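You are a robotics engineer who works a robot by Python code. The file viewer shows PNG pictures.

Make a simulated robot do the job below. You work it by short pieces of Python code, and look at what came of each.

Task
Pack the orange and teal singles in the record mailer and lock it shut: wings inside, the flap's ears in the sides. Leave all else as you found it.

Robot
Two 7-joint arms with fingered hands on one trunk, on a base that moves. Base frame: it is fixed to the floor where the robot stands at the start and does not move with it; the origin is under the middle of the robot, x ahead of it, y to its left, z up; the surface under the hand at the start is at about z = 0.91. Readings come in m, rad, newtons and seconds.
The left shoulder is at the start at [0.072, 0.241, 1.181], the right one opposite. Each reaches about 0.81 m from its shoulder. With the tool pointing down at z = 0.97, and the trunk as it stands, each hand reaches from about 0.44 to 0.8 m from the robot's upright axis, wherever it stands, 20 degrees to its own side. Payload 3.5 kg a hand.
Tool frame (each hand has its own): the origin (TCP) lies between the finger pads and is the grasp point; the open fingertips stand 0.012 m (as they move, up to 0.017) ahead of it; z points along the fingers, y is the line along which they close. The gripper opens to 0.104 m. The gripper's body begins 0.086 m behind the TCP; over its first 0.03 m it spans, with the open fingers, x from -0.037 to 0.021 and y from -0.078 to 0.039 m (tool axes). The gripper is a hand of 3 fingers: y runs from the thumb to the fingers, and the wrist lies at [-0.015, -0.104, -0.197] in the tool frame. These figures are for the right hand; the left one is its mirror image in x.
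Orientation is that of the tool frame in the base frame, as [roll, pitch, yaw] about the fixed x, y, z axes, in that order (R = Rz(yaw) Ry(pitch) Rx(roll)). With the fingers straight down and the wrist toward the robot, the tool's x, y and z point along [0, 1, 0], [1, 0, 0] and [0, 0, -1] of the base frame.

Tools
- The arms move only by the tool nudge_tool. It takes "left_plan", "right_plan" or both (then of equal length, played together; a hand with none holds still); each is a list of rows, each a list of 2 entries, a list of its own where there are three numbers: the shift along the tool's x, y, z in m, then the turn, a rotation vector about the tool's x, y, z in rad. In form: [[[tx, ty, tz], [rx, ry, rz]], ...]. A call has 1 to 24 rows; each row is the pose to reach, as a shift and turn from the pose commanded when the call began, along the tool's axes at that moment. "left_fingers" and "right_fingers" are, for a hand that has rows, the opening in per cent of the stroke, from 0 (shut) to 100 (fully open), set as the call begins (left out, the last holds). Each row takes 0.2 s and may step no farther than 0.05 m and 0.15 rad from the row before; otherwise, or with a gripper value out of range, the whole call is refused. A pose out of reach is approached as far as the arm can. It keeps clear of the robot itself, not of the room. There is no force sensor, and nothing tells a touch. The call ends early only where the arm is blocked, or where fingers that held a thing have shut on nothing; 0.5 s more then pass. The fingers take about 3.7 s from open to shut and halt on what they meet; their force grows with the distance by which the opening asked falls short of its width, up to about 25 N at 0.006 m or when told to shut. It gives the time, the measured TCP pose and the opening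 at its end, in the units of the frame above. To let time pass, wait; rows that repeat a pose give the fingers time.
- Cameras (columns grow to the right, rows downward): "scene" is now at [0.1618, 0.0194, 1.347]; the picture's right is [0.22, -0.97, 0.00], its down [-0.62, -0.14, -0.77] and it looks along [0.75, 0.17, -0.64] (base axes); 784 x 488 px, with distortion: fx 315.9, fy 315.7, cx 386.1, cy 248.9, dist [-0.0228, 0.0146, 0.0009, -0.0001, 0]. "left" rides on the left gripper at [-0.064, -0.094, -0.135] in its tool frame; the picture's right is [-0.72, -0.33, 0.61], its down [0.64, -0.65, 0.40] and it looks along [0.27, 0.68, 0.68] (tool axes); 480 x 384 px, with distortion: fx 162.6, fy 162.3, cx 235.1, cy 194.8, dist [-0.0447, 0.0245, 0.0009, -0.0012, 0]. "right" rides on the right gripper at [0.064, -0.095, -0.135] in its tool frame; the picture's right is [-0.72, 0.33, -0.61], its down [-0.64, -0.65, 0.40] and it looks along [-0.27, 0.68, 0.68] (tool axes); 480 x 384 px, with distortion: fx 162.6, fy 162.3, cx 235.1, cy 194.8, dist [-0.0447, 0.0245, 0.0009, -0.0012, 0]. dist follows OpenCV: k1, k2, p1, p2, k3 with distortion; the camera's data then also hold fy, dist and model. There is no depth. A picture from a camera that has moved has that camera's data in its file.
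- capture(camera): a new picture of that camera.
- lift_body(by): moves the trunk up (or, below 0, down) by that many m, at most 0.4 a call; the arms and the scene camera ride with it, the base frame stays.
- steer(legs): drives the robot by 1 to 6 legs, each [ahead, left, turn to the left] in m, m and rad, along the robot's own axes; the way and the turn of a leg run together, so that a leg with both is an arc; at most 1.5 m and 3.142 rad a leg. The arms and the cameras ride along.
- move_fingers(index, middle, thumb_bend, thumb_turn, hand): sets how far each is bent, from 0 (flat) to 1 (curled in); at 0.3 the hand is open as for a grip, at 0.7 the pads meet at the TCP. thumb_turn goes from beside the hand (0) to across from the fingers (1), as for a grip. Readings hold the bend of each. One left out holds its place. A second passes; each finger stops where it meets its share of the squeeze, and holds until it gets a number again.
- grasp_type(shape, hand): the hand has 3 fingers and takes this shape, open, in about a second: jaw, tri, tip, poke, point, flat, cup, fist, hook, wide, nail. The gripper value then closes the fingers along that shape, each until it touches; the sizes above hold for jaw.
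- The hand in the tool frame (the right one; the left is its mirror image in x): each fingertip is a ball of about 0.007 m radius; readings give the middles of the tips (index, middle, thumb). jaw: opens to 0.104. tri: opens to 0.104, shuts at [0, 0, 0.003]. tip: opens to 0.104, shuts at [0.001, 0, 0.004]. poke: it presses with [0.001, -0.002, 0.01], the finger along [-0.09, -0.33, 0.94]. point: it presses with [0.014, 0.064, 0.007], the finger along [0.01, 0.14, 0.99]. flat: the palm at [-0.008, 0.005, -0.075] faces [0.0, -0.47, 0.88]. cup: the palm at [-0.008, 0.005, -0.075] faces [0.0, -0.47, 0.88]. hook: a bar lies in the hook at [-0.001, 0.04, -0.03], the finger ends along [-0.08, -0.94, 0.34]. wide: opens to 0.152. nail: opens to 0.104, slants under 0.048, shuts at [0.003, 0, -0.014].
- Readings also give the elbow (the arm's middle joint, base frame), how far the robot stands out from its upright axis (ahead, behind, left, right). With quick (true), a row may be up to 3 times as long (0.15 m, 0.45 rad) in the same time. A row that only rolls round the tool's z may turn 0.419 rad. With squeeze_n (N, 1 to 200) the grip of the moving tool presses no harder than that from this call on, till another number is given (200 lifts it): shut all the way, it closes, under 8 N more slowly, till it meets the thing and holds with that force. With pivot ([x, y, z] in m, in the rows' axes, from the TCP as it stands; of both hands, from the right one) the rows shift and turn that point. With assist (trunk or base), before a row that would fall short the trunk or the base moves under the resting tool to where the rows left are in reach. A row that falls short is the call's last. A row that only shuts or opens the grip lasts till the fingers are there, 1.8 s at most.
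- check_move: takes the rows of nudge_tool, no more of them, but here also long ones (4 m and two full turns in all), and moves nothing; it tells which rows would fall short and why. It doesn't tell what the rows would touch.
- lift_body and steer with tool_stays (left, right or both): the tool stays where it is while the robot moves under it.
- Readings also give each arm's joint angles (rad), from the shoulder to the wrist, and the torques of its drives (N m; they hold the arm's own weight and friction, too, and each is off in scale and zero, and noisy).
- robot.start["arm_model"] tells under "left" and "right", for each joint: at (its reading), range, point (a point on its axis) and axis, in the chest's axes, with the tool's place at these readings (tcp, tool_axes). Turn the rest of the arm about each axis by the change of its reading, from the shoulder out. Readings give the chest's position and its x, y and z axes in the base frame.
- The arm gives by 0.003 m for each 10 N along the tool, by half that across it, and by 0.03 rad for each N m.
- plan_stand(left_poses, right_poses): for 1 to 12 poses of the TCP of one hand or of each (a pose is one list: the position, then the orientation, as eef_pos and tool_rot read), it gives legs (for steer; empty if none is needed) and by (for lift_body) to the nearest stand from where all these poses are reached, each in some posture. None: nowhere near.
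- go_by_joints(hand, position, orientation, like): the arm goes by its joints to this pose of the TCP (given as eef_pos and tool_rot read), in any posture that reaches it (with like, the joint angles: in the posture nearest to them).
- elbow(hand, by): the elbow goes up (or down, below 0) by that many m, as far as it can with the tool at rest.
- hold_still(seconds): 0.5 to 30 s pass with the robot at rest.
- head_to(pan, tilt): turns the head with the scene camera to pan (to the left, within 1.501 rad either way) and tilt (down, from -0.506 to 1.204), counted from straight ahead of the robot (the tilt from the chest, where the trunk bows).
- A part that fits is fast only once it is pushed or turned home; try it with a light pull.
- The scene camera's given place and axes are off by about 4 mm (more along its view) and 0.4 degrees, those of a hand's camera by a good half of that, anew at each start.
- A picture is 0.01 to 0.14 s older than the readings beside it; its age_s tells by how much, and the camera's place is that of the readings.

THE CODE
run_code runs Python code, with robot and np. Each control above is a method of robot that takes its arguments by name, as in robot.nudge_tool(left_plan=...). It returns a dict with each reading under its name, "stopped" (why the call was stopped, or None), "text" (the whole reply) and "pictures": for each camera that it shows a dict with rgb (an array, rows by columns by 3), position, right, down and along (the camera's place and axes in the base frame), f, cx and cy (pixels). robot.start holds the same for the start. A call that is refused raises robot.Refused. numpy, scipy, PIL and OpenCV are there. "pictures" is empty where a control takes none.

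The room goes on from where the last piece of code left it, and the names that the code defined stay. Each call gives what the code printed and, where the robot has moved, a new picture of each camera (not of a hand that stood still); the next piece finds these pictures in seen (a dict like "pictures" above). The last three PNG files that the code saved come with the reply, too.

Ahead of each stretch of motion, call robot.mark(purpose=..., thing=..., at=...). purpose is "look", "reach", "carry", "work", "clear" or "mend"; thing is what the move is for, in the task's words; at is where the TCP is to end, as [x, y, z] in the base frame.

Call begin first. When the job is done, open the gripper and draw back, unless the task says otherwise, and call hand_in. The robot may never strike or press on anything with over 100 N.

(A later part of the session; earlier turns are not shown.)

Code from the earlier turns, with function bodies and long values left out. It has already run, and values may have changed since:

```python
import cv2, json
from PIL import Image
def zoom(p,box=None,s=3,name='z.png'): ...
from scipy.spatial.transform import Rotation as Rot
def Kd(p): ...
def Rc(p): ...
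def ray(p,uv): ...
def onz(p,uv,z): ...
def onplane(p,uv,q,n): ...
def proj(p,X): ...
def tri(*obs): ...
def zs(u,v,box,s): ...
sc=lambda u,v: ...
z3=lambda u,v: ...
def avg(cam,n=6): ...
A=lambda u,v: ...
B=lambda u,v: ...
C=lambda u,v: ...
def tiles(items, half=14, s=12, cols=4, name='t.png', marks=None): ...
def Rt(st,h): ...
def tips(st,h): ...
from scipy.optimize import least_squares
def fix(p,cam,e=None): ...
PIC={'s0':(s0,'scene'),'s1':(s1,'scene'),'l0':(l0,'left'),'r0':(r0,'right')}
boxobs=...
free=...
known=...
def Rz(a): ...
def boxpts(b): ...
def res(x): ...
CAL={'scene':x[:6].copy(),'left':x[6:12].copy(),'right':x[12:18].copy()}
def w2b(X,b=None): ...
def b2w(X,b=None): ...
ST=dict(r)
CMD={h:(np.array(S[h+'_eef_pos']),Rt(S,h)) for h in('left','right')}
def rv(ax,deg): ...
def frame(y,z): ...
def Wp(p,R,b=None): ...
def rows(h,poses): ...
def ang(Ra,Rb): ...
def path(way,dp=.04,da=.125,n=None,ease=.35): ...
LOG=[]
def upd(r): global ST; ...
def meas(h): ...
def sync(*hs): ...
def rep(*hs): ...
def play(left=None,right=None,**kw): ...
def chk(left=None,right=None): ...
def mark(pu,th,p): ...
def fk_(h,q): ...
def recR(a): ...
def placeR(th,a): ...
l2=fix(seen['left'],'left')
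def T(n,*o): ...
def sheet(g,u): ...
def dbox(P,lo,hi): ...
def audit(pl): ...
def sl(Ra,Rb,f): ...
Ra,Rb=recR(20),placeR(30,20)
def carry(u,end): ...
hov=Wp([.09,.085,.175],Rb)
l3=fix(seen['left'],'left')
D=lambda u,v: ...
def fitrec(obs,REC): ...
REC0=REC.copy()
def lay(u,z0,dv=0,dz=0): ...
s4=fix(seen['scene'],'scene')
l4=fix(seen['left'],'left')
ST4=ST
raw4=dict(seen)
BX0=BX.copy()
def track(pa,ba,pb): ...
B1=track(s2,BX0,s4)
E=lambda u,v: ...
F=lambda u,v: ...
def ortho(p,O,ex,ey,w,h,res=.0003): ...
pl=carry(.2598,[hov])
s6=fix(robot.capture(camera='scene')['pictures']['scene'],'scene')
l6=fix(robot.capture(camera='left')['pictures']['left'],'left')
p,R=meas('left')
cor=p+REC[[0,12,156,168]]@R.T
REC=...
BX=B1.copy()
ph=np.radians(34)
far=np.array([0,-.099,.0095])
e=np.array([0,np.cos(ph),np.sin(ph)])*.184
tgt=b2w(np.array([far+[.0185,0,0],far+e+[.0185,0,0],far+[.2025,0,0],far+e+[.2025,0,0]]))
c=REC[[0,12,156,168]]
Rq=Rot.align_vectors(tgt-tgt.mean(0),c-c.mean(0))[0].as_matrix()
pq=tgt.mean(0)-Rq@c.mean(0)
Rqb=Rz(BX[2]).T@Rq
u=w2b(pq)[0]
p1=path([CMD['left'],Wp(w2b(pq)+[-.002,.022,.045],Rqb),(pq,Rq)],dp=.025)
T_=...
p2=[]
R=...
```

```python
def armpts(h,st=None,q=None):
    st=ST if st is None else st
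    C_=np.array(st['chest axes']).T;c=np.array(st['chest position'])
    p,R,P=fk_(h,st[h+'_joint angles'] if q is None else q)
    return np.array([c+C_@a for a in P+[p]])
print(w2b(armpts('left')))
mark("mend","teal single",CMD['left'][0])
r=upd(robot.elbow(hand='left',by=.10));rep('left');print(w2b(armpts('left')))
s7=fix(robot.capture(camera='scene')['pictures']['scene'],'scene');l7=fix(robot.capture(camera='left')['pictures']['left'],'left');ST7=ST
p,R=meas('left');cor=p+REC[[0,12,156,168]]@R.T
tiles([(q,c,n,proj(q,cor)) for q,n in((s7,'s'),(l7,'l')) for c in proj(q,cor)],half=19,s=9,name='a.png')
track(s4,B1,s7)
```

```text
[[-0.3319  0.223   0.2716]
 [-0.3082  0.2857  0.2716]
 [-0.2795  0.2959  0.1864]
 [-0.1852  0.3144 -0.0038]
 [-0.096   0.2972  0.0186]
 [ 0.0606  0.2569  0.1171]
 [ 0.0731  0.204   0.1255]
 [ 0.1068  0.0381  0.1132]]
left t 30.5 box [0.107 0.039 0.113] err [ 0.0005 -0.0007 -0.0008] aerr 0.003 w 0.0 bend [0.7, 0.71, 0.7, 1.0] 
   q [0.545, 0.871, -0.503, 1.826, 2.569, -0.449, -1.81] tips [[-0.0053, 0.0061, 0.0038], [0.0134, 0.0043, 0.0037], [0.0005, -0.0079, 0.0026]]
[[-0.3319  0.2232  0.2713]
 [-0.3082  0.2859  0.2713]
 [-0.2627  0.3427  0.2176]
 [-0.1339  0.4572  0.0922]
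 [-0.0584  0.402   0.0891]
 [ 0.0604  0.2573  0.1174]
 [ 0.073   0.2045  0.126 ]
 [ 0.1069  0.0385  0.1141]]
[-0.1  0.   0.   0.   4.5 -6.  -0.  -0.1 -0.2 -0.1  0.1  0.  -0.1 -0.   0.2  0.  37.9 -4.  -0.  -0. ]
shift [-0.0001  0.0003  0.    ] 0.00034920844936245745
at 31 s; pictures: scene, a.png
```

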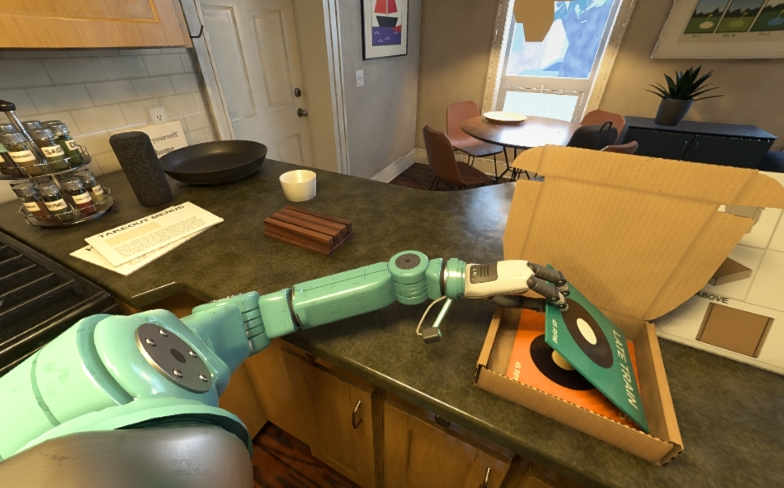

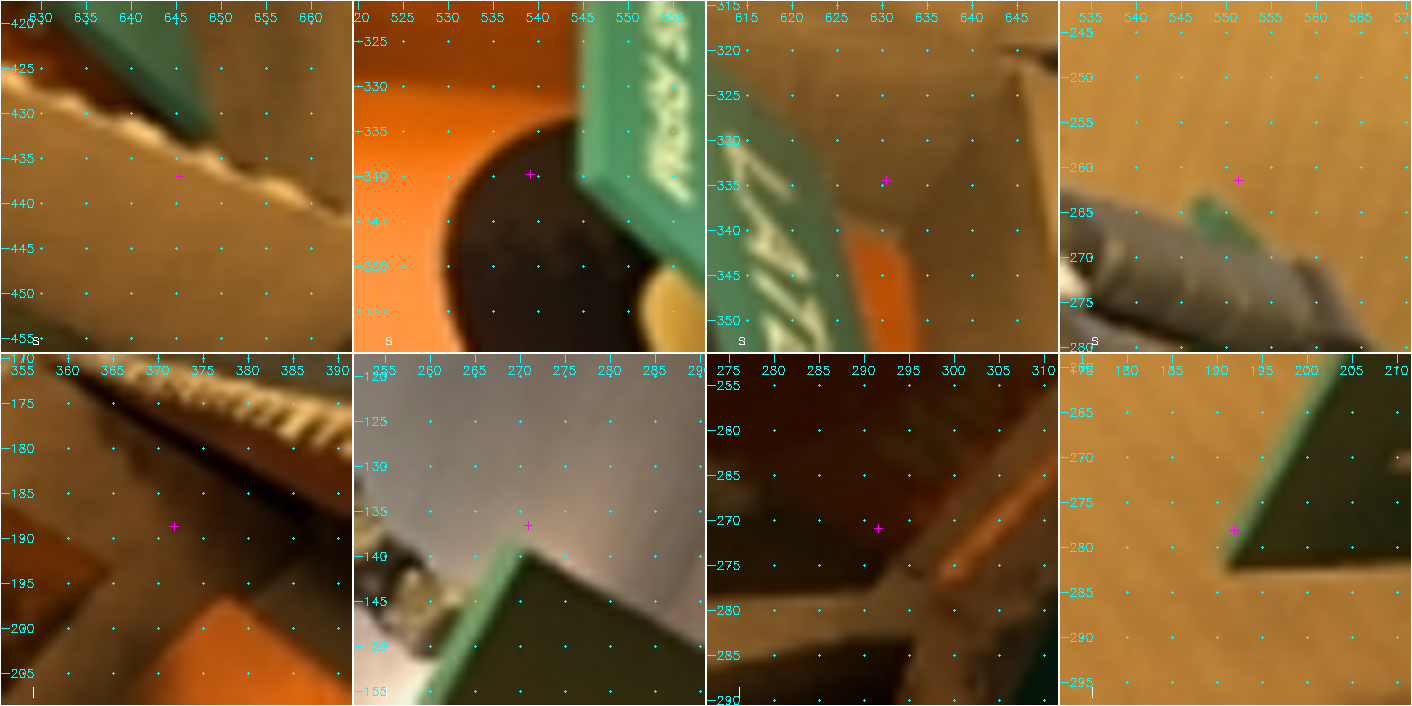

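```python
REC=fitrec([(s7,0,(649.7,435)),(s7,1,(544.3,340.5)),(s7,2,(623,331)),(s7,3,(547,263.5)),(l7,0,(364.7,193)),(l7,1,(269.3,138)),(l7,3,(190.7,282.5)),(l7,2,(291,277.5))],REC0)
c=REC[[0,12,156,168]]
Rq=Rot.align_vectors(tgt-tgt.mean(0),c-c.mean(0))[0].as_matrix();pq=tgt.mean(0)-Rq@c.mean(0)
Rqb=Rz(BX[2]).T@Rq;print(w2b(pq),'wrist',w2b(pq+Rq@[.015,-.104,-.197]),'cam',w2b(pq+Rq@[-.064,-.094,-.135]),ang(Rq,CMD['left'][1]))
```

```text
[ 0.0005  0.0022 -0.0017  0.1149  0.0305 -0.1159] [ 0.1007 -1.885   0.9314 -0.6953  0.9842  1.1246  0.0342 -1.3505  1.3778 -0.7267  1.1272 -0.4381 -0.468   1.1777 -0.1255  0.0683  0.1806  0.7494
 -0.5832]
[[ 0.0224 -0.1016  0.0244]
 [ 0.014   0.0498  0.1286]
 [ 0.2059 -0.0885  0.0201]
 [ 0.1975  0.0629  0.1243]]
[0.1109 0.036  0.099 ] wrist [0.0802 0.2572 0.0998] cam [0.0232 0.1841 0.0597] 0.0764221288529335
at 31 s; pictures: none, as the robot has not moved
```

```python
u=w2b(pq)[0]
p1=path([CMD['left'],(pq,Rq)],n=2)
p2=[]
for i,(v,z,th,o) in enumerate(T_):
    R=placeR(th,15)@sl(placeR(30,15).T@Rqb,np.eye(3),min(1,i/5));p2.append(Wp(np.array([u,v,z])-R@[0,-.0067-.054*o,.002],R))
print(chk(left=p1+p2))
mark("carry","teal single",p2[-3][0])
play(left=p1)
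r=play(left=p2,left_fingers=35)
print(w2b(armpts('left')))
```

```text
every row is in reach
left fingertips at the last pose, as now bent (base frame): [[0.536, 0.187, 0.995], [0.552, 0.196, 0.997], [0.537, 0.201, 0.991]]
left t 31.4 box [0.1115 0.0361 0.0993] err [0.0007 0.0001 0.0002] aerr 0.004 w 0.0 bend [0.7, 0.71, 0.7, 1.0] 
   q [0.552, 0.785, -0.464, 1.702, 2.525, -0.621, -1.833] tips [[-0.0053, 0.0061, 0.0038], [0.0134, 0.0043, 0.0037], [0.0005, -0.0079, 0.0026]]
left t 33.9 box [0.1099 0.0806 0.088 ] err [-0.0004  0.0002  0.0008] aerr 0.003 w 0.0366 bend [0.56, 0.56, 0.56, 1.0] 
   q [1.201, 1.134, -1.089, 1.888, 1.815, -0.613, -0.768] tips [[-0.0068, 0.0251, 0.0042], [0.0115, 0.0256, 0.0037], [-0.0003, -0.0255, 0.0028]]
[[-0.3319  0.2231  0.2716]
 [-0.3083  0.2858  0.2716]
 [-0.2482  0.3508  0.2527]
 [-0.0868  0.4828  0.2088]
 [-0.0184  0.419   0.2096]
 [ 0.0746  0.2547  0.2231]
 [ 0.086   0.2072  0.1978]
 [ 0.1109  0.0802  0.0879]]
at 34 s; pictures: scene, left
```

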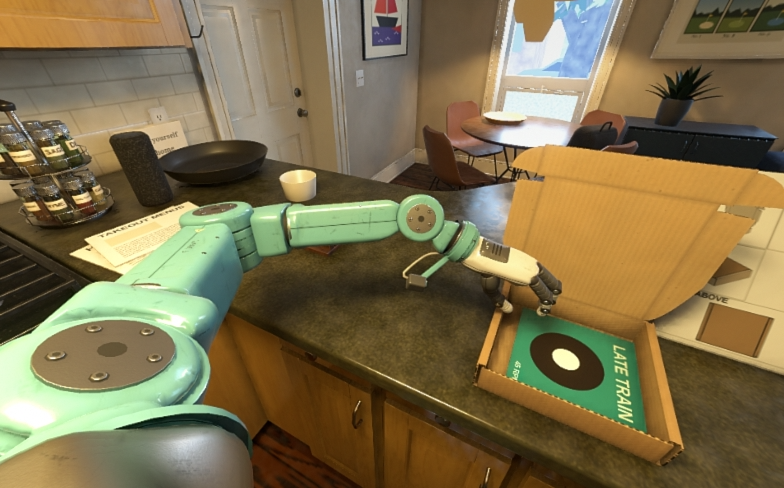

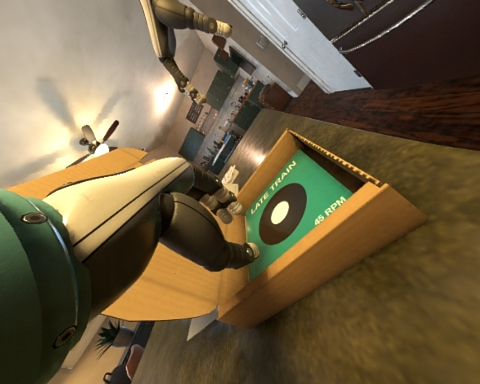

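```python
raw8=dict(seen);ST8=ST
s8=fix(seen['scene'],'scene');l8=fix(seen['left'],'left')
B2=track(s4,B1,s8);bp=boxpts(B2)
tiles([(l8,proj(l8,bp[k])[0],k,proj(l8,list(bp.values()))) for k in ['OFLt','OFLb','OFRt','OBLt','IFLt']]+[(l8,(302,150),'rec'),(l8,(250,205),'rec'),(l8,(205,101),'rfing',proj(l8,tips(ST,'right'))),(l8,(228,26),'rth',proj(l8,tips(ST,'right'))),(s8,(632,341),'rec'),(s4,(632,341),'rec'),(s8,(522,308),'rec'),(s4,(522,308),'rec'),(l4,(203,101),'rfing',proj(l4,tips(ST4,'right'))),(l4,(222,26),'rth',proj(l4,tips(ST4,'right'))),(l4,(306,145),'rec')],name='a.png')
zoom(l8,(180,100,480,350),4,'b.png')
```

```text
[-0.  -0.1 -0.   0.  -2.7 10.2  0.  -0.  -0.  -0.1  0.  -0.  -0.  -0.1  0.1  0.1 -3.5  8.7  0.   0. ]
shift [0.0002 0.     0.    ] -0.0001346754770654473
at 34 s; pictures: a.png, b.png
```

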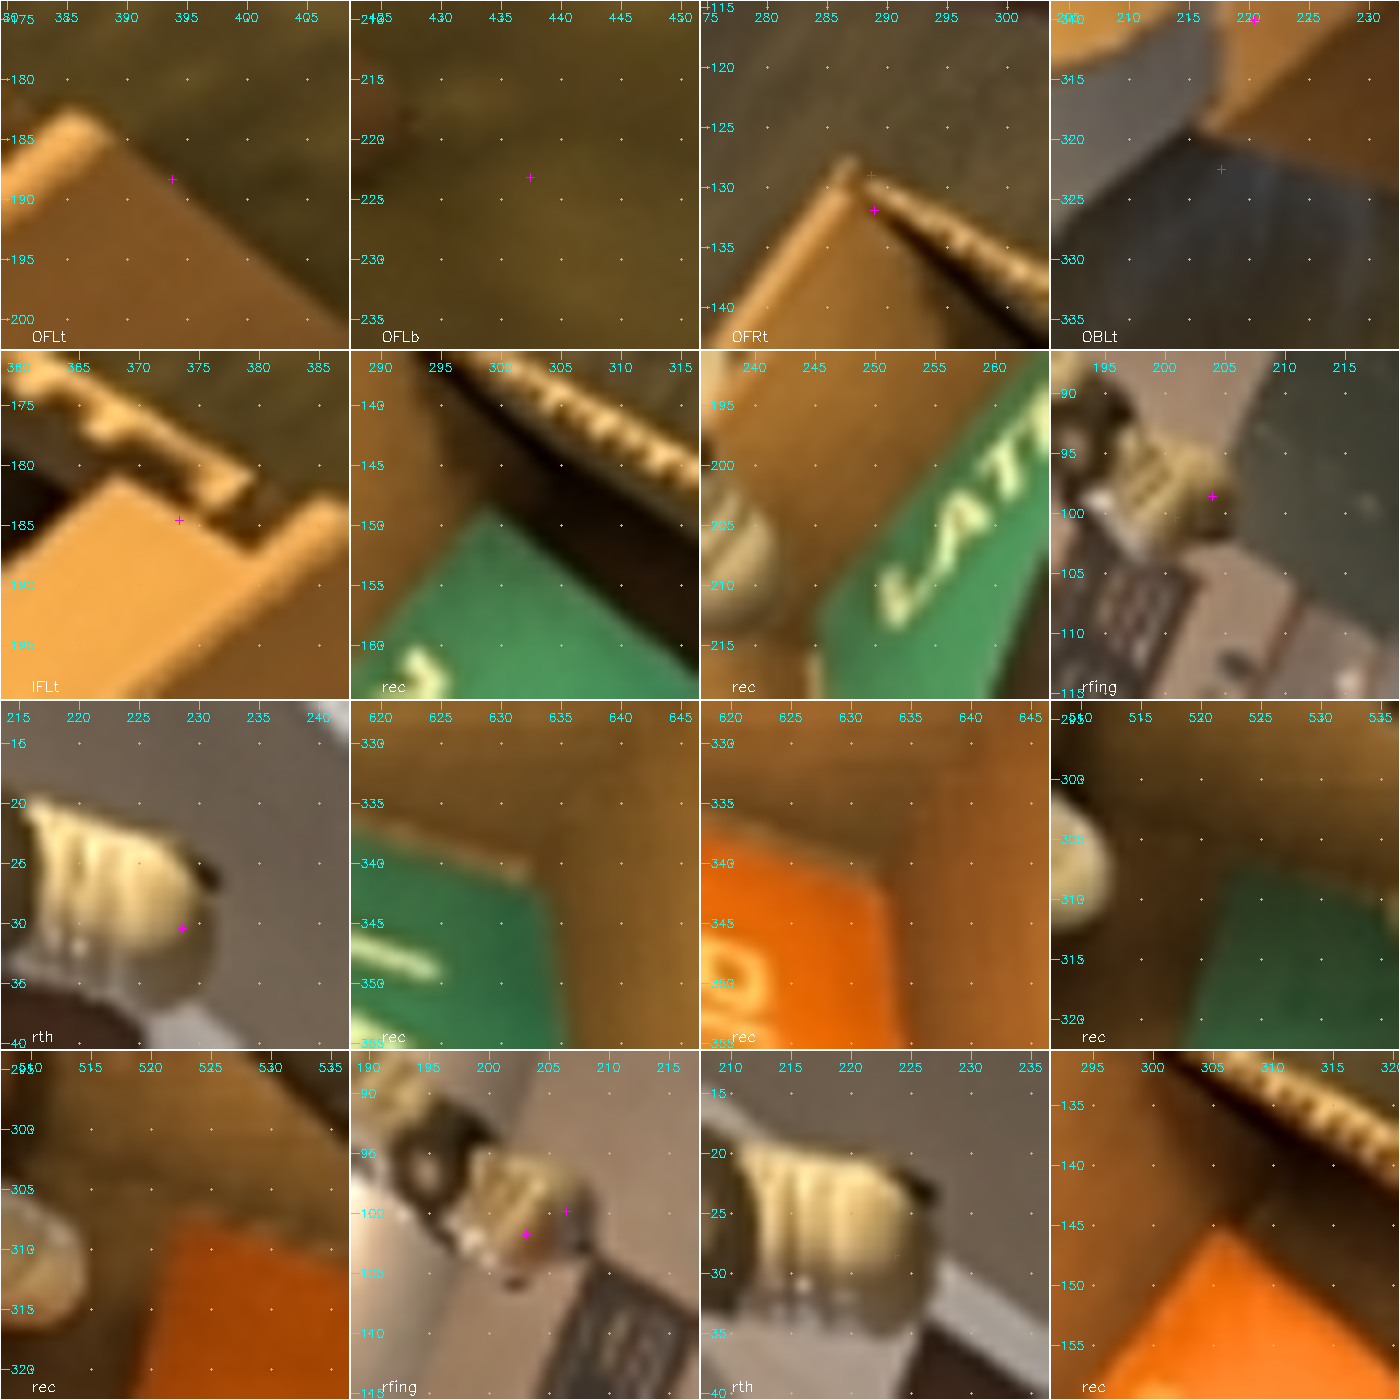

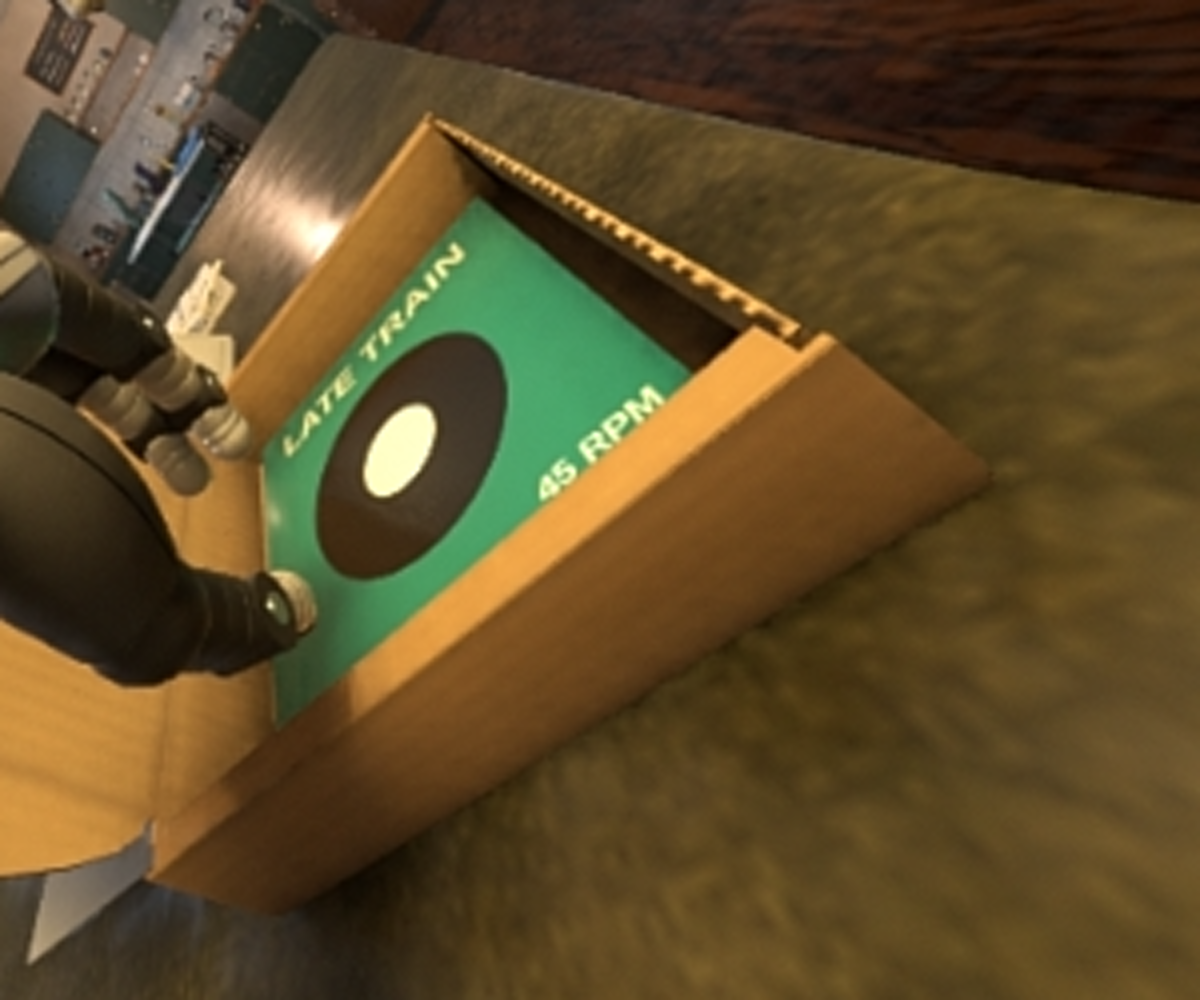

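```python
def unfix(q,cam):
    e=CAL[cam];R=Rc(q)@Rot.from_rotvec(e[3:]).as_matrix().T;p=dict(q);p['position']=q['position']-R@e[:3];p['right'],p['down'],p['along']=R.T;return p
PIC.update({'l2':(unfix(l2,'left'),'left'),'l4':(raw4['left'],'left'),'l8':(raw8['left'],'left'),'s8':(raw8['scene'],'scene'),'s4':(raw4['scene'],'scene')})
bp=boxpts(B1)
box2={'OFLt':{'l8':(388.9,184.3),'l4':(386.3,172.0)},'OFLb':{'l8':(427.6,218.6),'l4':(447.2,212.7)},'OFRt':{'l8':(287,127.2),'l4':(291.5,121.2)},'OBLt':{'l8':(215.8,319.5),'l4':(217,320.5)},'IFLt':{'l8':(368.4,180.7),'l4':(364.3,169)}}
free['oTR']['l2']=(310,177.8);free['tTR']['l2']=(275.8,146.7);free['oRs']['l2']=(370.5,202.7);free['tRs']['l2']=(338,177.7)
known2=known+[('l8',tips(ST8,'right')[2],(226.3,31.2),1.2),('l4',tips(ST4,'right')[2],(222,29),1.2)]
recobs=[(0,'l4',0,(306.1,144.6)),(0,'l4',1,F(297,457)),(0,'s4',1,(632.9,342.2)),(0,'s4',2,(522.2,307.5)),(1,'l8',0,(298.9,148.3)),(1,'l8',1,(245.2,212)),(1,'s8',1,(633.7,342.2)),(1,'s8',2,(522.5,307))]
free['olab2']={'l4':F(423,451),'s4':E(503,518)};free['tlab2']={'l8':F(400,450),'s8':(566,359.5)}
def cen(p,uv,h=22):
    u,v=int(uv[0]),int(uv[1]);c=p['rgb'][v-h:v+h,u-h:u+h].astype(float);m=(c[...,0]>150)&(c[...,1]>150)
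    n,lab=cv2.connectedComponents(m.astype(np.uint8));yy,xx=np.nonzero(lab==lab[h,h]);return (xx.mean()+u-h,yy.mean()+v-h)
for k in('olab2','tlab2'): free[k]={n:cen(PIC[n][0],uv) for n,uv in free[k].items()}
fk=list(free);pn=list(PIC);dB=B1-BX0
x0=np.r_[CAL['scene'],CAL['left'],CAL['right'],BX0,np.concatenate([tri(*[(fix(*PIC[n]),uv) for n,uv in free[k].items()])[0] for k in fk]),[.02,-.106,.006,0,.02,-.106,.009,0],np.zeros(6*len(pn))]
o1=27+3*len(fk);o2=o1+8
def res(x):
    E_={'scene':x[:6],'left':x[6:12],'right':x[12:18]}
    Q={n:fix(PIC[n][0],PIC[n][1],E_[PIC[n][1]]+x[o2+6*i:o2+6*i+6]) for i,n in enumerate(pn)}
    r=[x[:6]/[.003,.003,.005,.005,.005,.005],x[6:12]/[.0015,.0015,.003,.003,.003,.003],x[12:18]/[.0015,.0015,.003,.003,.003,.003],[(x[21]-.91)/.003]]
    for i,n in enumerate(pn): r.append(x[o2+6*i:o2+6*i+6]/(np.r_[[.0003]*3,[.0007]*3] if n[0]=='s' else np.r_[[.0007]*3,[.002]*3]))
    for ob,b in((boxobs,x[18:27]),(box2,x[18:27]+dB)):
        bp=boxpts(b)
        for k,o in ob.items():
            for n,uv in o.items(): r.append((proj(Q[n],bp[k])[0]-uv)/.6)
    for i,k in enumerate(fk):
        for n,uv in free[k].items(): r.append((proj(Q[n],x[27+3*i:30+3*i])[0]-uv)/.6)
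    for j,n,c,uv in recobs:
        a=x[o1+4*j:o1+4*j+4];X=a[:3]+Rz(a[3])@np.array([[0,0,0],[.184,0,0],[.184,.184,0]][c]);r.append((proj(Q[n],b2w(X,x[18:27]+dB))[0]-uv)/.6)
    for n,X,uv,sg in known2: r.append((proj(Q[n],X)[0]-uv)/sg)
    return np.concatenate(r)
sol=least_squares(res,x0,loss='soft_l1',x_scale=.01,max_nfev=12);x=sol.x
print(np.sqrt(np.mean(res(x)**2)));print(x[:6],x[6:12],x[12:18]);print('box',x[18:27]+dB,B1);print('recs',x[o1:o2])
for i,k in enumerate(fk): print(k,w2b(x[27+3*i:30+3*i],x[18:27]))
```

```text
0.6589070823201961
[-0.0027 -0.0022 -0.0015 -0.0022 -0.0014  0.0013] [ 0.0016 -0.0004  0.0028  0.0019  0.0001 -0.003 ] [ 0.0003  0.001   0.0035 -0.0058 -0.0013 -0.0028]
box [0.461  0.0809 0.361  0.9114 0.1208 0.2182 0.0482 0.1086 0.004 ] [0.4619 0.0813 0.3607 0.9093 0.1211 0.2186 0.049  0.1091 0.0041]
recs [ 0.0193 -0.1063  0.0056  0.0001  0.017  -0.1068  0.0084 -0.    ]
lidTL [0.2166 0.1056 0.2637]
wingrootL [0.2173 0.1054 0.2543]
lidTR [ 0.2168 -0.1058  0.264 ]
wingrootR [ 0.2157 -0.1054  0.255 ]
earrootL [0.2104 0.1201 0.2686]
earrootR [ 0.2229 -0.1187  0.2649]
eartipL [0.2162 0.1577 0.2698]
eartipR [ 0.207  -0.1542  0.2734]
wingtipL [0.2166 0.1444 0.2498]
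wingtipR [ 0.215  -0.1436  0.2508]
flapTL [0.2165 0.1169 0.3115]
flapTR [ 0.2205 -0.1185  0.3112]
cardTL [ 0.2841 -0.1951  0.0728]
cardTR [ 0.2847 -0.2699  0.0725]
cardBL [ 0.2503 -0.1955  0.0131]
cardBR [ 0.2516 -0.2713  0.0126]
pot [ 2.9136 -0.6176  0.0543]
oTR [0.2012 0.5347 0.1909]
tTR [0.2605 0.5343 0.1924]
oRs [0.1999 0.5346 0.0387]
tRs [0.2604 0.5347 0.0401]
olab [0.1988 0.628  0.0894]
oLs [0.2012 0.7253 0.0383]
rackFR [0.1772 0.5256 0.0021]
olab2 [ 0.1109 -0.001   0.0053]
tlab2 [ 0.1079 -0.0004  0.0093]
at 34 s; pictures: none, as the robot has not moved
```

```python
CAL={'scene':x[:6].copy(),'left':x[6:12].copy(),'right':x[12:18].copy()}
BX=x[18:27]+dB;BX2=BX.copy()
R=placeR(70,15);tt=np.array(ST['left_fingertips'][2])
at=lambda v,z:Wp(np.array([.109,v,z])-R@tt,R)
pl=path([CMD['left'],at(.042,.04),at(.032,.0143)],dp=.025)+[at(.036,.0143),at(.041,.0143),at(.045,.0145)]+[at(.046,.025),at(.048,.055),at(.052,.09),at(.055,.11)]
mark("work","teal single",at(.045,.0145)[0])
r=play(left=pl)
```

```text
left t 36.7 box [0.1088 0.0324 0.1213] err [ 0.0002  0.0004 -0.    ] aerr 0.005 w 0.0372 bend [0.56, 0.56, 0.55, 1.0] 
   q [1.377, 0.977, -1.131, 1.874, 1.593, -0.759, -0.469] tips [[-0.0068, 0.0251, 0.0042], [0.0115, 0.0256, 0.0037], [-0.0003, -0.0255, 0.0028]]
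at 37 s; pictures: scene, left
```

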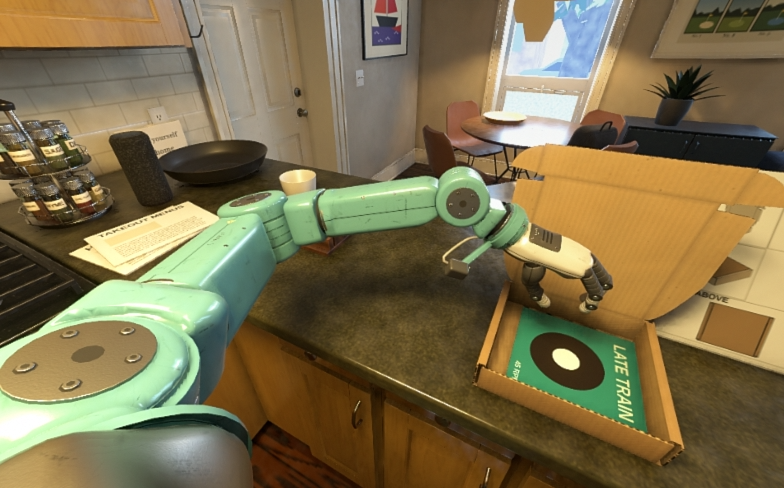

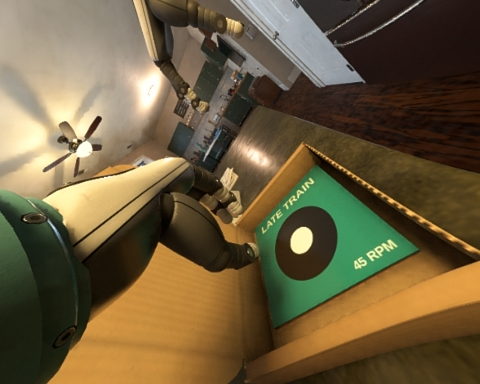

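```python
raw9=dict(seen);ST9=ST
s9=fix(seen['scene'],'scene');l9=fix(seen['left'],'left')
track(fix(raw8['scene'],'scene'),BX,s9);print(cen(s9,(566,359)),cen(s8,(566,359)))
c=b2w([[.017,-.1068,.0084],[.201,-.1068,.0084],[.201,.0772,.0084],[.017,.0772,.0084]])
bp=boxpts(BX);c=np.vstack([c,list(bp.values())])
tiles([(l9,q,'',proj(l9,c)) for q in proj(l9,c)[:4]]+[(l9,(350,290),'edge'),(l9,(305,145),'FR',proj(l9,c)),(l9,(246,365),'BL',proj(l9,c)),(l9,(466,260),'FL',proj(l9,c))],name='a.png')
zoom(l9,(180,120,480,384),4,'b.png')
```

```text
[  0.    0.1   0.    0.  -12.5  40.9  -0.    0.1   0.1   0.   -0.2  -0.    0.    0.1  -0.   -0.    0.2  45.2  -0.   -0. ]
shift [-0.0002  0.0001  0.    ] 0.00013635712638353605
(np.float64(565.6762589928057), np.float64(358.7338129496403)) (np.float64(565.4124700239809), np.float64(358.95203836930455))
at 37 s; pictures: a.png, b.png
```

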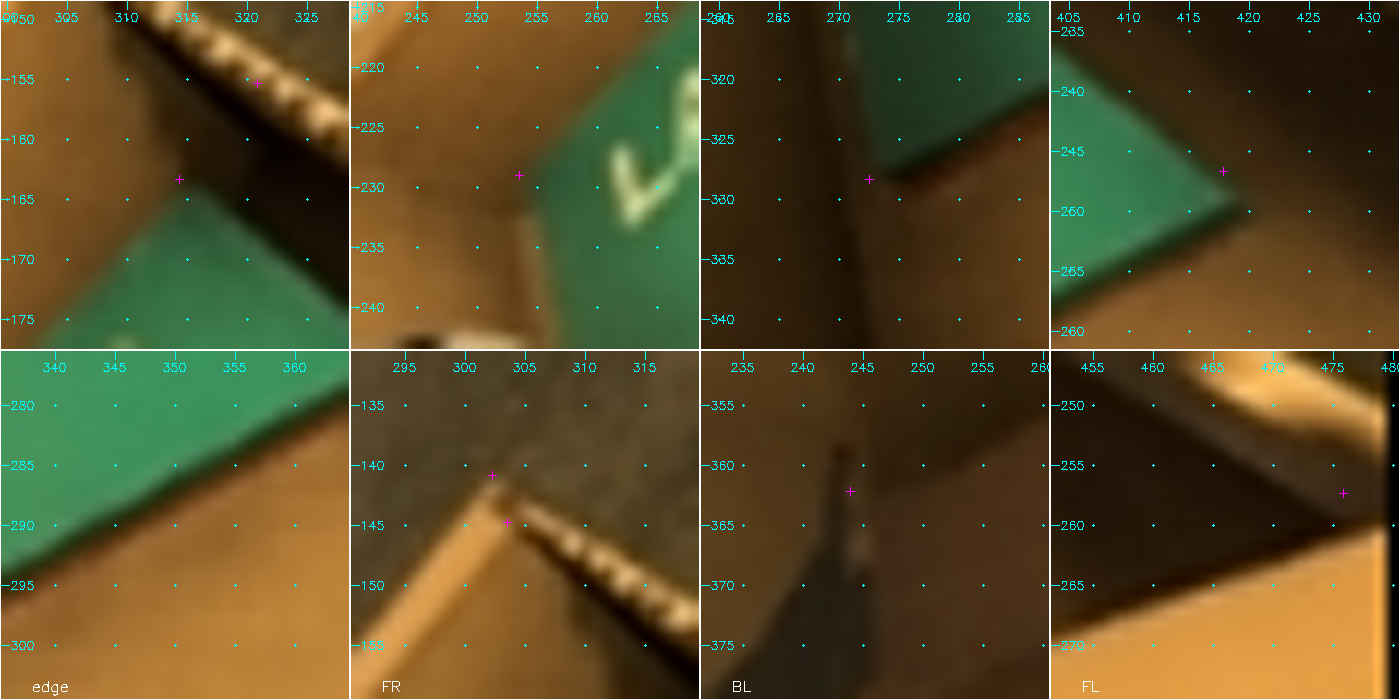

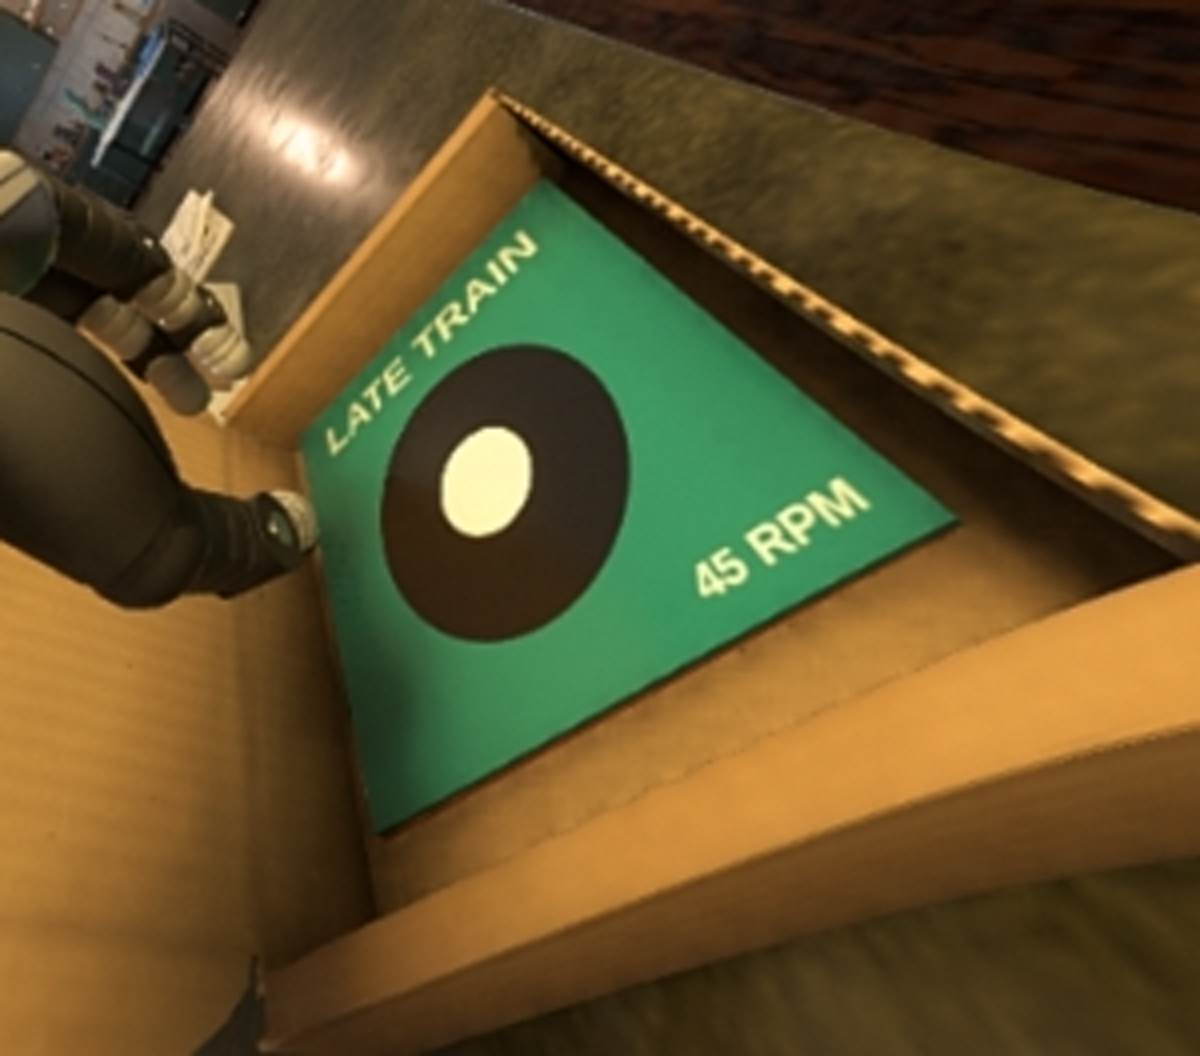

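```python
R=placeR(76,10)
pl=path([CMD['left'],at(.036,.04),at(.032,.0113)],dp=.03)+[at(.036,.0113),at(.041,.0113),at(.045,.0113)]
mark("mend","teal single",pl[-1][0])
r=play(left=pl);print(ST['left_joint torques'],ST9['left_joint torques'])
```

```text
left t 38.8 box [0.1068 0.017  0.0261] err [-0.002  -0.0039  0.0059] aerr 0.008 w 0.0345 bend [0.56, 0.56, 0.59, 1.0] 
   q [1.285, 0.864, -1.232, 1.728, 1.562, -0.731, -0.555] tips [[-0.0068, 0.0251, 0.0042], [0.0115, 0.0256, 0.0037], [0.0, -0.0193, 0.0018]]
[6.19, 4.48, 2.1, -0.46, -0.36, -0.87, -0.15] [11.22, 2.06, 6.3, 0.21, 0.18, 0.82, -0.04]
at 39 s; pictures: scene, left
```

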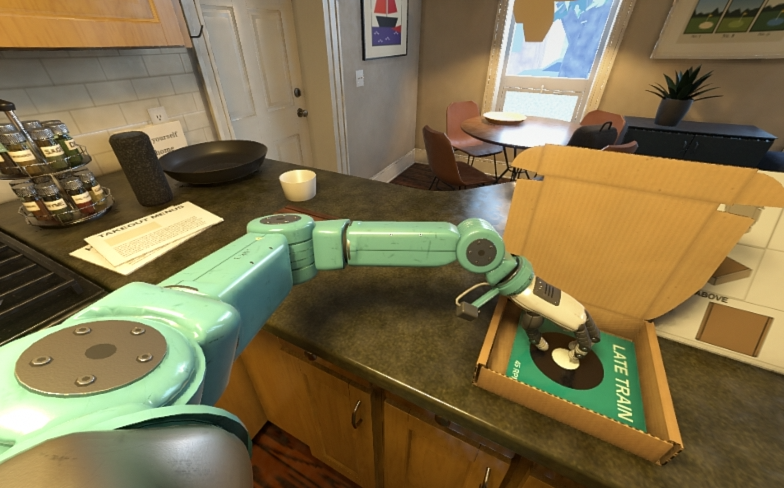

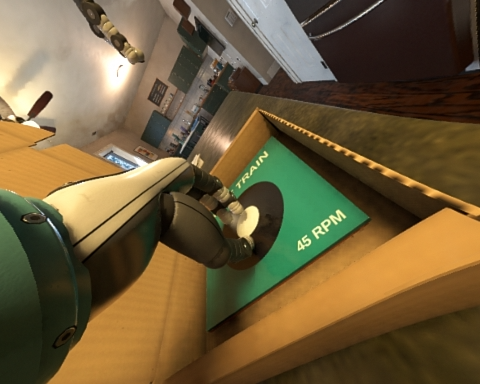

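```python
raw10=dict(seen);ST10=ST
pl=[at(.046,.0145),at(.048,.0168),at(.050,.0168)]
mark("mend","teal single",pl[-1][0])
r=play(left=pl);print(ST['left_joint torques'],w2b(tips(ST,'left')))
s11=fix(robot.capture(camera='scene')['pictures']['scene'],'scene');track(s9,BX,s11)
```

```text
left t 39.9 box [0.1093 0.0249 0.0311] err [ 0.0005 -0.0011  0.0054] aerr 0.007 w 0.0394 bend [0.56, 0.56, 0.55, 1.0] 
   q [1.29, 0.88, -1.225, 1.738, 1.573, -0.745, -0.56] tips [[-0.0068, 0.0251, 0.0042], [0.0115, 0.0256, 0.0037], [-0.0003, -0.0306, 0.0034]]
[7.47, 4.04, 2.39, -0.36, -0.34, -0.56, -0.12] [[ 0.1032 -0.0008  0.032 ]
 [ 0.1211 -0.0004  0.0358]
 [ 0.1097  0.0537  0.0204]]
[  0.1  -0.   -0.1  -0.    7.8 -15.9   0.   -0.   -0.1   0.2   0.1   0.1   0.   -0.1   0.   -0.1 -12.  -38.8  -0.   -0. ]
shift [0.0002 0.0003 0.    ] 0.00018316875206869618
at 40 s; pictures: scene, left
```

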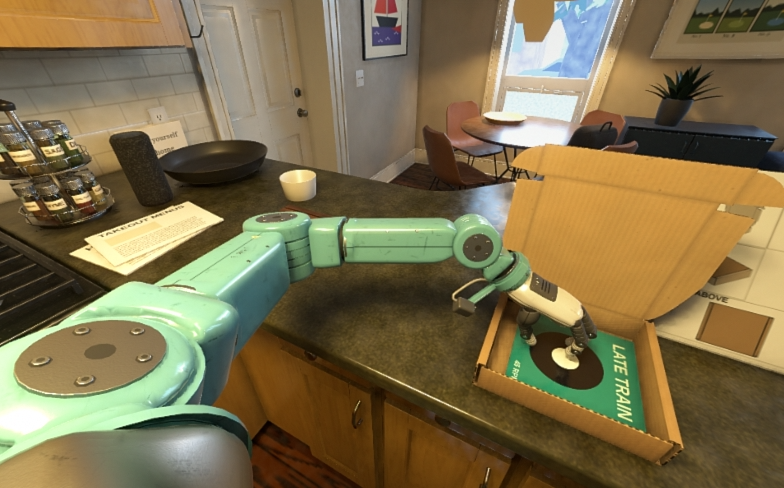

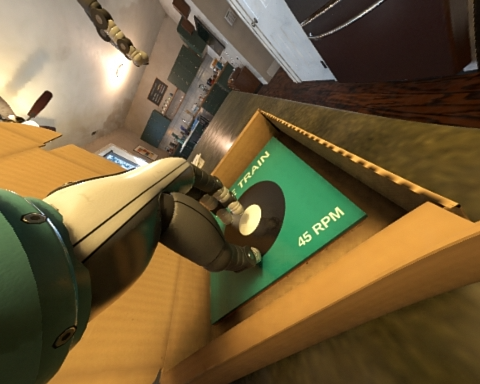

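```python
print(ST10['text']);print(ST['text']);print(w2b(CMD['left'][0]))
zoom(raw10['left'],(200,180,300,280),8,'a.png');zoom(seen['left'],(200,180,300,280),8,'b.png');zoom(seen['scene'],(490,280,620,390),8,'c.png')
print([ (l['clock'],l['left_joint torques'][4:]) for l in LOG])
```

```text
clock: 38.8
left_eef_pos: [0.5549, 0.1345, 0.9375]
left_tool_rot: [2.888, -0.174, 0.401]
left_width: 0.0345
left_shape: jaw
left_bend: [0.56, 0.56, 0.59, 1.0]
left_fingertips: [[-0.0068, 0.0251, 0.0042], [0.0115, 0.0256, 0.0037], [0.0, -0.0193, 0.0018]]
left_joint angles: [1.285, 0.864, -1.232, 1.728, 1.562, -0.731, -0.555]
left_joint torques: [6.19, 4.48, 2.1, -0.46, -0.36, -0.87, -0.15]
left_elbow: [0.2741, 0.4518, 1.0947]
right_eef_pos: [0.5133, -0.0624, 1.1325]
right_tool_rot: [3.141, 0.0, 1.571]
right_width: 0.1035
right_shape: jaw
right_bend: [0.3, 0.3, 0.3, 0.97]
right_fingertips: [[0.0058, 0.0578, 0.0025], [-0.0101, 0.0587, 0.0038], [-0.0005, -0.0596, 0.0024]]
right_joint angles: [1.861, 0.403, -1.234, 1.817, -1.997, 1.787, -1.854]
right_joint torques: [13.18, 0.37, 4.19, -0.59, -0.55, -0.19, 0.16]
right_elbow: [0.3566, -0.3368, 1.2297]
left joints allow a turn about the tool's z of: [2.618, -3.142]
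trunk travel left (down, up): [-0.277, 0.477]
robot x, y, heading: [0.0017, 0.0003, 0.005]
stands out: [0.59, 0.24, 0.524, 0.399]
chest position: [0.0517, -0.0013, 1.182]
chest axes: [[0.9892, -0.0001, -0.1463], [0.0002, 1.0, 0.0005], [0.1463, -0.0005, 0.9892]]
head pan, tilt: [0.848, 0.6]
clock: 39.9
left_eef_pos: [0.5544, 0.1427, 0.9425]
left_tool_rot: [2.892, -0.175, 0.401]
left_width: 0.0394
left_shape: jaw
left_bend: [0.56, 0.56, 0.55, 1.0]
left_fingertips: [[-0.0068, 0.0251, 0.0042], [0.0115, 0.0256, 0.0037], [-0.0003, -0.0306, 0.0034]]
left_joint angles: [1.29, 0.88, -1.225, 1.738, 1.573, -0.745, -0.56]
left_joint torques: [7.47, 4.04, 2.39, -0.36, -0.34, -0.56, -0.12]
left_elbow: [0.2694, 0.4579, 1.0991]
right_eef_pos: [0.5133, -0.0621, 1.1326]
right_tool_rot: [3.141, 0.0, 1.571]
right_width: 0.1035
right_shape: jaw
right_bend: [0.3, 0.3, 0.3, 0.97]
right_fingertips: [[0.0058, 0.0578, 0.0025], [-0.0101, 0.0587, 0.0038], [-0.0005, -0.0596, 0.0024]]
right_joint angles: [1.861, 0.403, -1.234, 1.817, -1.997, 1.787, -1.854]
right_joint torques: [12.78, 0.52, 4.61, -0.39, -0.54, -0.17, 0.15]
right_elbow: [0.3566, -0.3368, 1.2297]
left joints allow a turn about the tool's z of: [2.618, -3.142]
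trunk travel left (down, up): [-0.277, 0.477]
robot x, y, heading: [0.0017, 0.0004, 0.005]
stands out: [0.588, 0.24, 0.528, 0.399]
chest position: [0.0517, -0.0012, 1.182]
chest axes: [[0.9892, 0.0001, -0.1464], [0.0, 1.0, 0.0004], [0.1464, -0.0004, 0.9892]]
head pan, tilt: [0.848, 0.6]
[0.1088 0.0259 0.0257]
[(4.1, [-0.25, 0.77, 0.0]), (5.4, [-0.19, 0.73, -0.01]), (6.8, [-0.26, 0.77, -0.02]), (11.8, [0.64, 0.97, -0.01]), (13.5, [0.75, 0.64, -0.02]), (15.9, [0.44, 0.75, -0.02]), (19.9, [0.02, 0.8, 0.02]), (22.0, [-0.1, 0.67, 0.03]), (26.6, [0.6, 0.9, -0.03]), (29.0, [0.83, 0.61, -0.07]), (30.5, [0.53, 0.14, -0.02]), (31.4, [0.55, 0.26, 0.03]), (33.9, [0.27, 0.78, -0.03]), (36.7, [0.18, 0.82, -0.04]), (38.8, [-0.36, -0.87, -0.15]), (39.9, [-0.34, -0.56, -0.12])]
at 40 s; pictures: a.png, b.png, c.png
```

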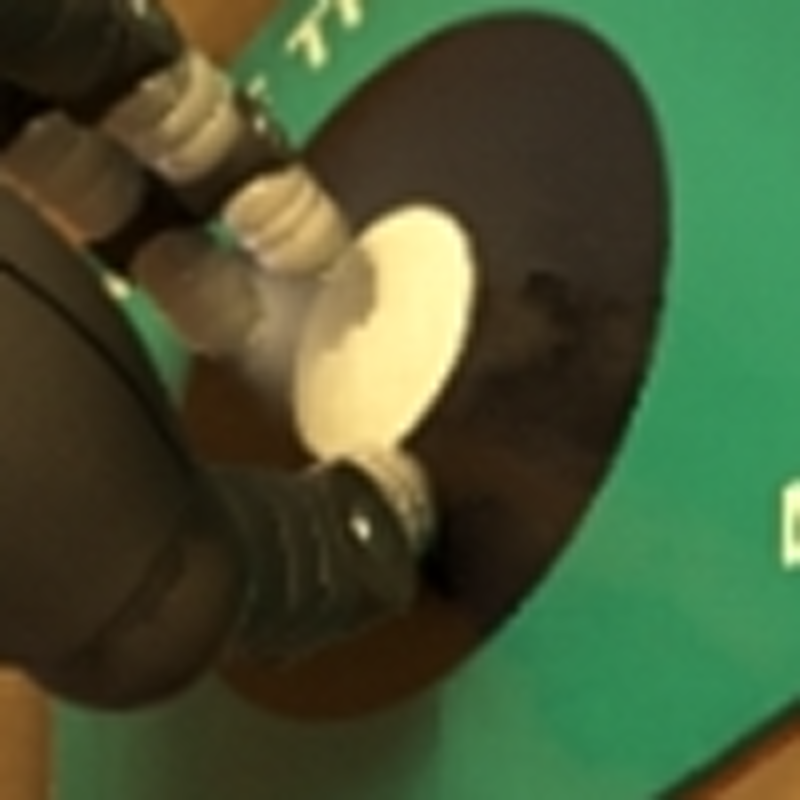

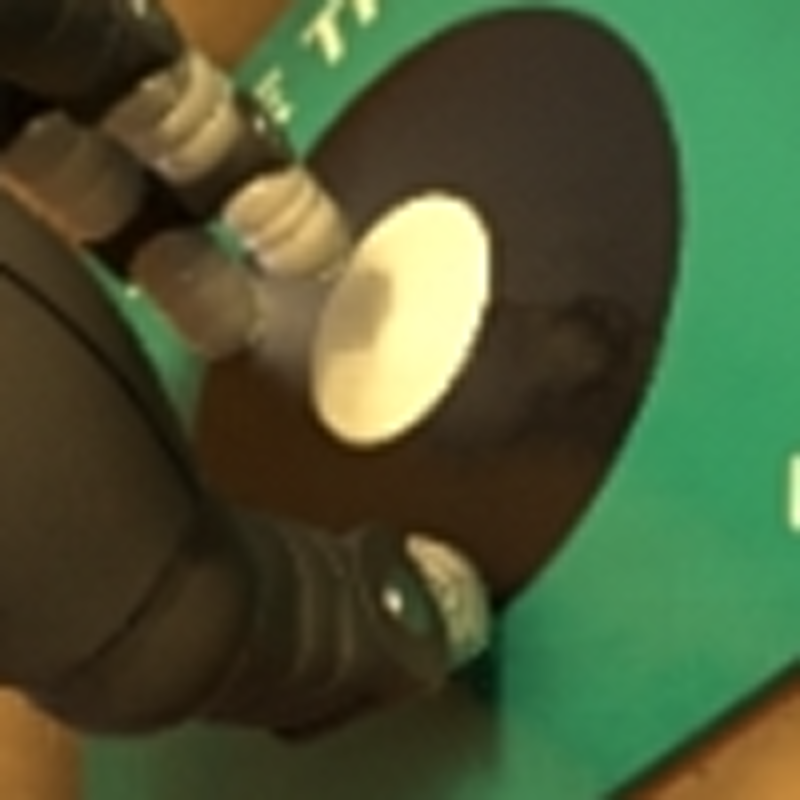

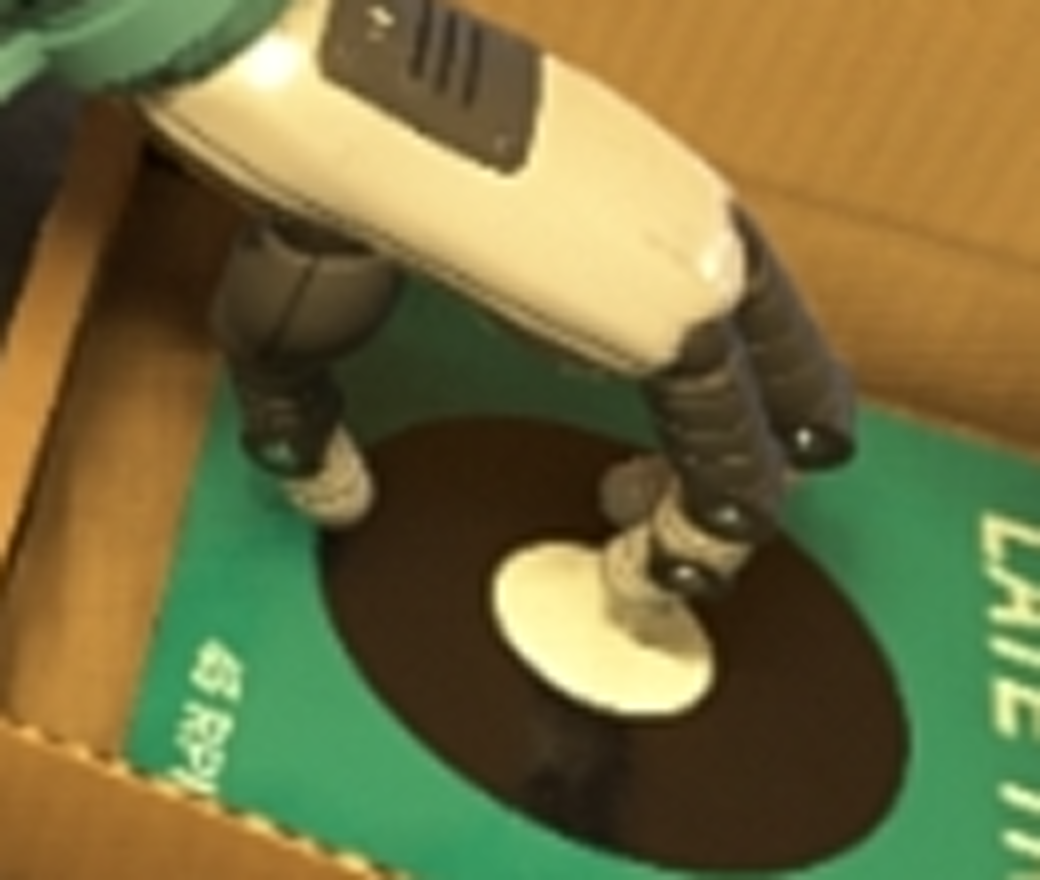

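```python
Q={n:fix(*PIC[n]) for n in PIC}
BXs=BX-dB
X,e=tri((Q['l4'],(377.5,168.3)),(Q['l8'],(379.7,180.7)),(Q['s8'],(481.3,367.3)));print('front wall end',w2b(X),e)
X,e=tri((Q['s0'],(321.7,324.7)),(Q['s1'],(483.3,368.3)),(Q['l0'],(366,190)));print('front wall end',w2b(X,BXs),e)
def oview(p,O,ex,ey,w,h,res,b=None,step=.005,gain=1):
    b=BX if b is None else b
    im=ortho(p,b2w(O,b),Rz(b[2])@ex,Rz(b[2])@ey,w,h,res)
    if gain!=1: im=(255*(im/255.)**(1/gain)).astype(np.uint8)
    im=np.ascontiguousarray(im)
    ox=np.dot(O,np.abs(ex));sx=np.sum(ex);oy=np.dot(O,np.abs(ey));sy=np.sum(ey)
    xs=[a for a in np.arange(-100,101)*step if 0<(a-ox)*sx<w];ys=[a for a in np.arange(-100,101)*step if 0<(a-oy)*sy<h]
    for a in xs:
        cv2.putText(im,'%d'%round(a*1e3),(int((a-ox)*sx/res)-12,12),0,.38,(0,255,255))
        for c in ys: cv2.circle(im,(int(round((a-ox)*sx/res)),int(round((c-oy)*sy/res))),1,(0,255,255),-1)
    for c in ys: cv2.putText(im,'%d'%round(c*1e3),(0,int((c-oy)*sy/res)+4),0,.38,(0,255,255))
    return im
a=[oview(Q[n],[.02,.13,.0482],[0,-1,0],[-1,0,0],.035,.03,.0001,gain=1.3) for n in('l4','l8','s8')]
b=[oview(p,[.2145,-.04,.075],[0,-1,0],[0,0,-1],.105,.075,.0003,gain=1,step=.01) for p in(l3,l6,l9)]
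c=[oview(p,[.2145,.135,.075],[0,-1,0],[0,0,-1],.105,.075,.0003,gain=1,step=.01,b=bb) for p,bb in((Q['l4'],BX),(Q['l8'],BX),(Q['r0'],BXs))]
Image.fromarray(np.vstack([np.hstack(k)[:,:1047] for k in(a,b,c)])).save('a.png')
zoom(Q['l8'],(195,270,265,335),12,'b.png')
```

```text
front wall end [0.0002 0.1127 0.0472] [0.0008, 0.0011, 0.0003]
front wall end [0.0011 0.113  0.0451] [0.0015, 0.0001, 0.0015]
at 40 s; pictures: a.png, b.png
```

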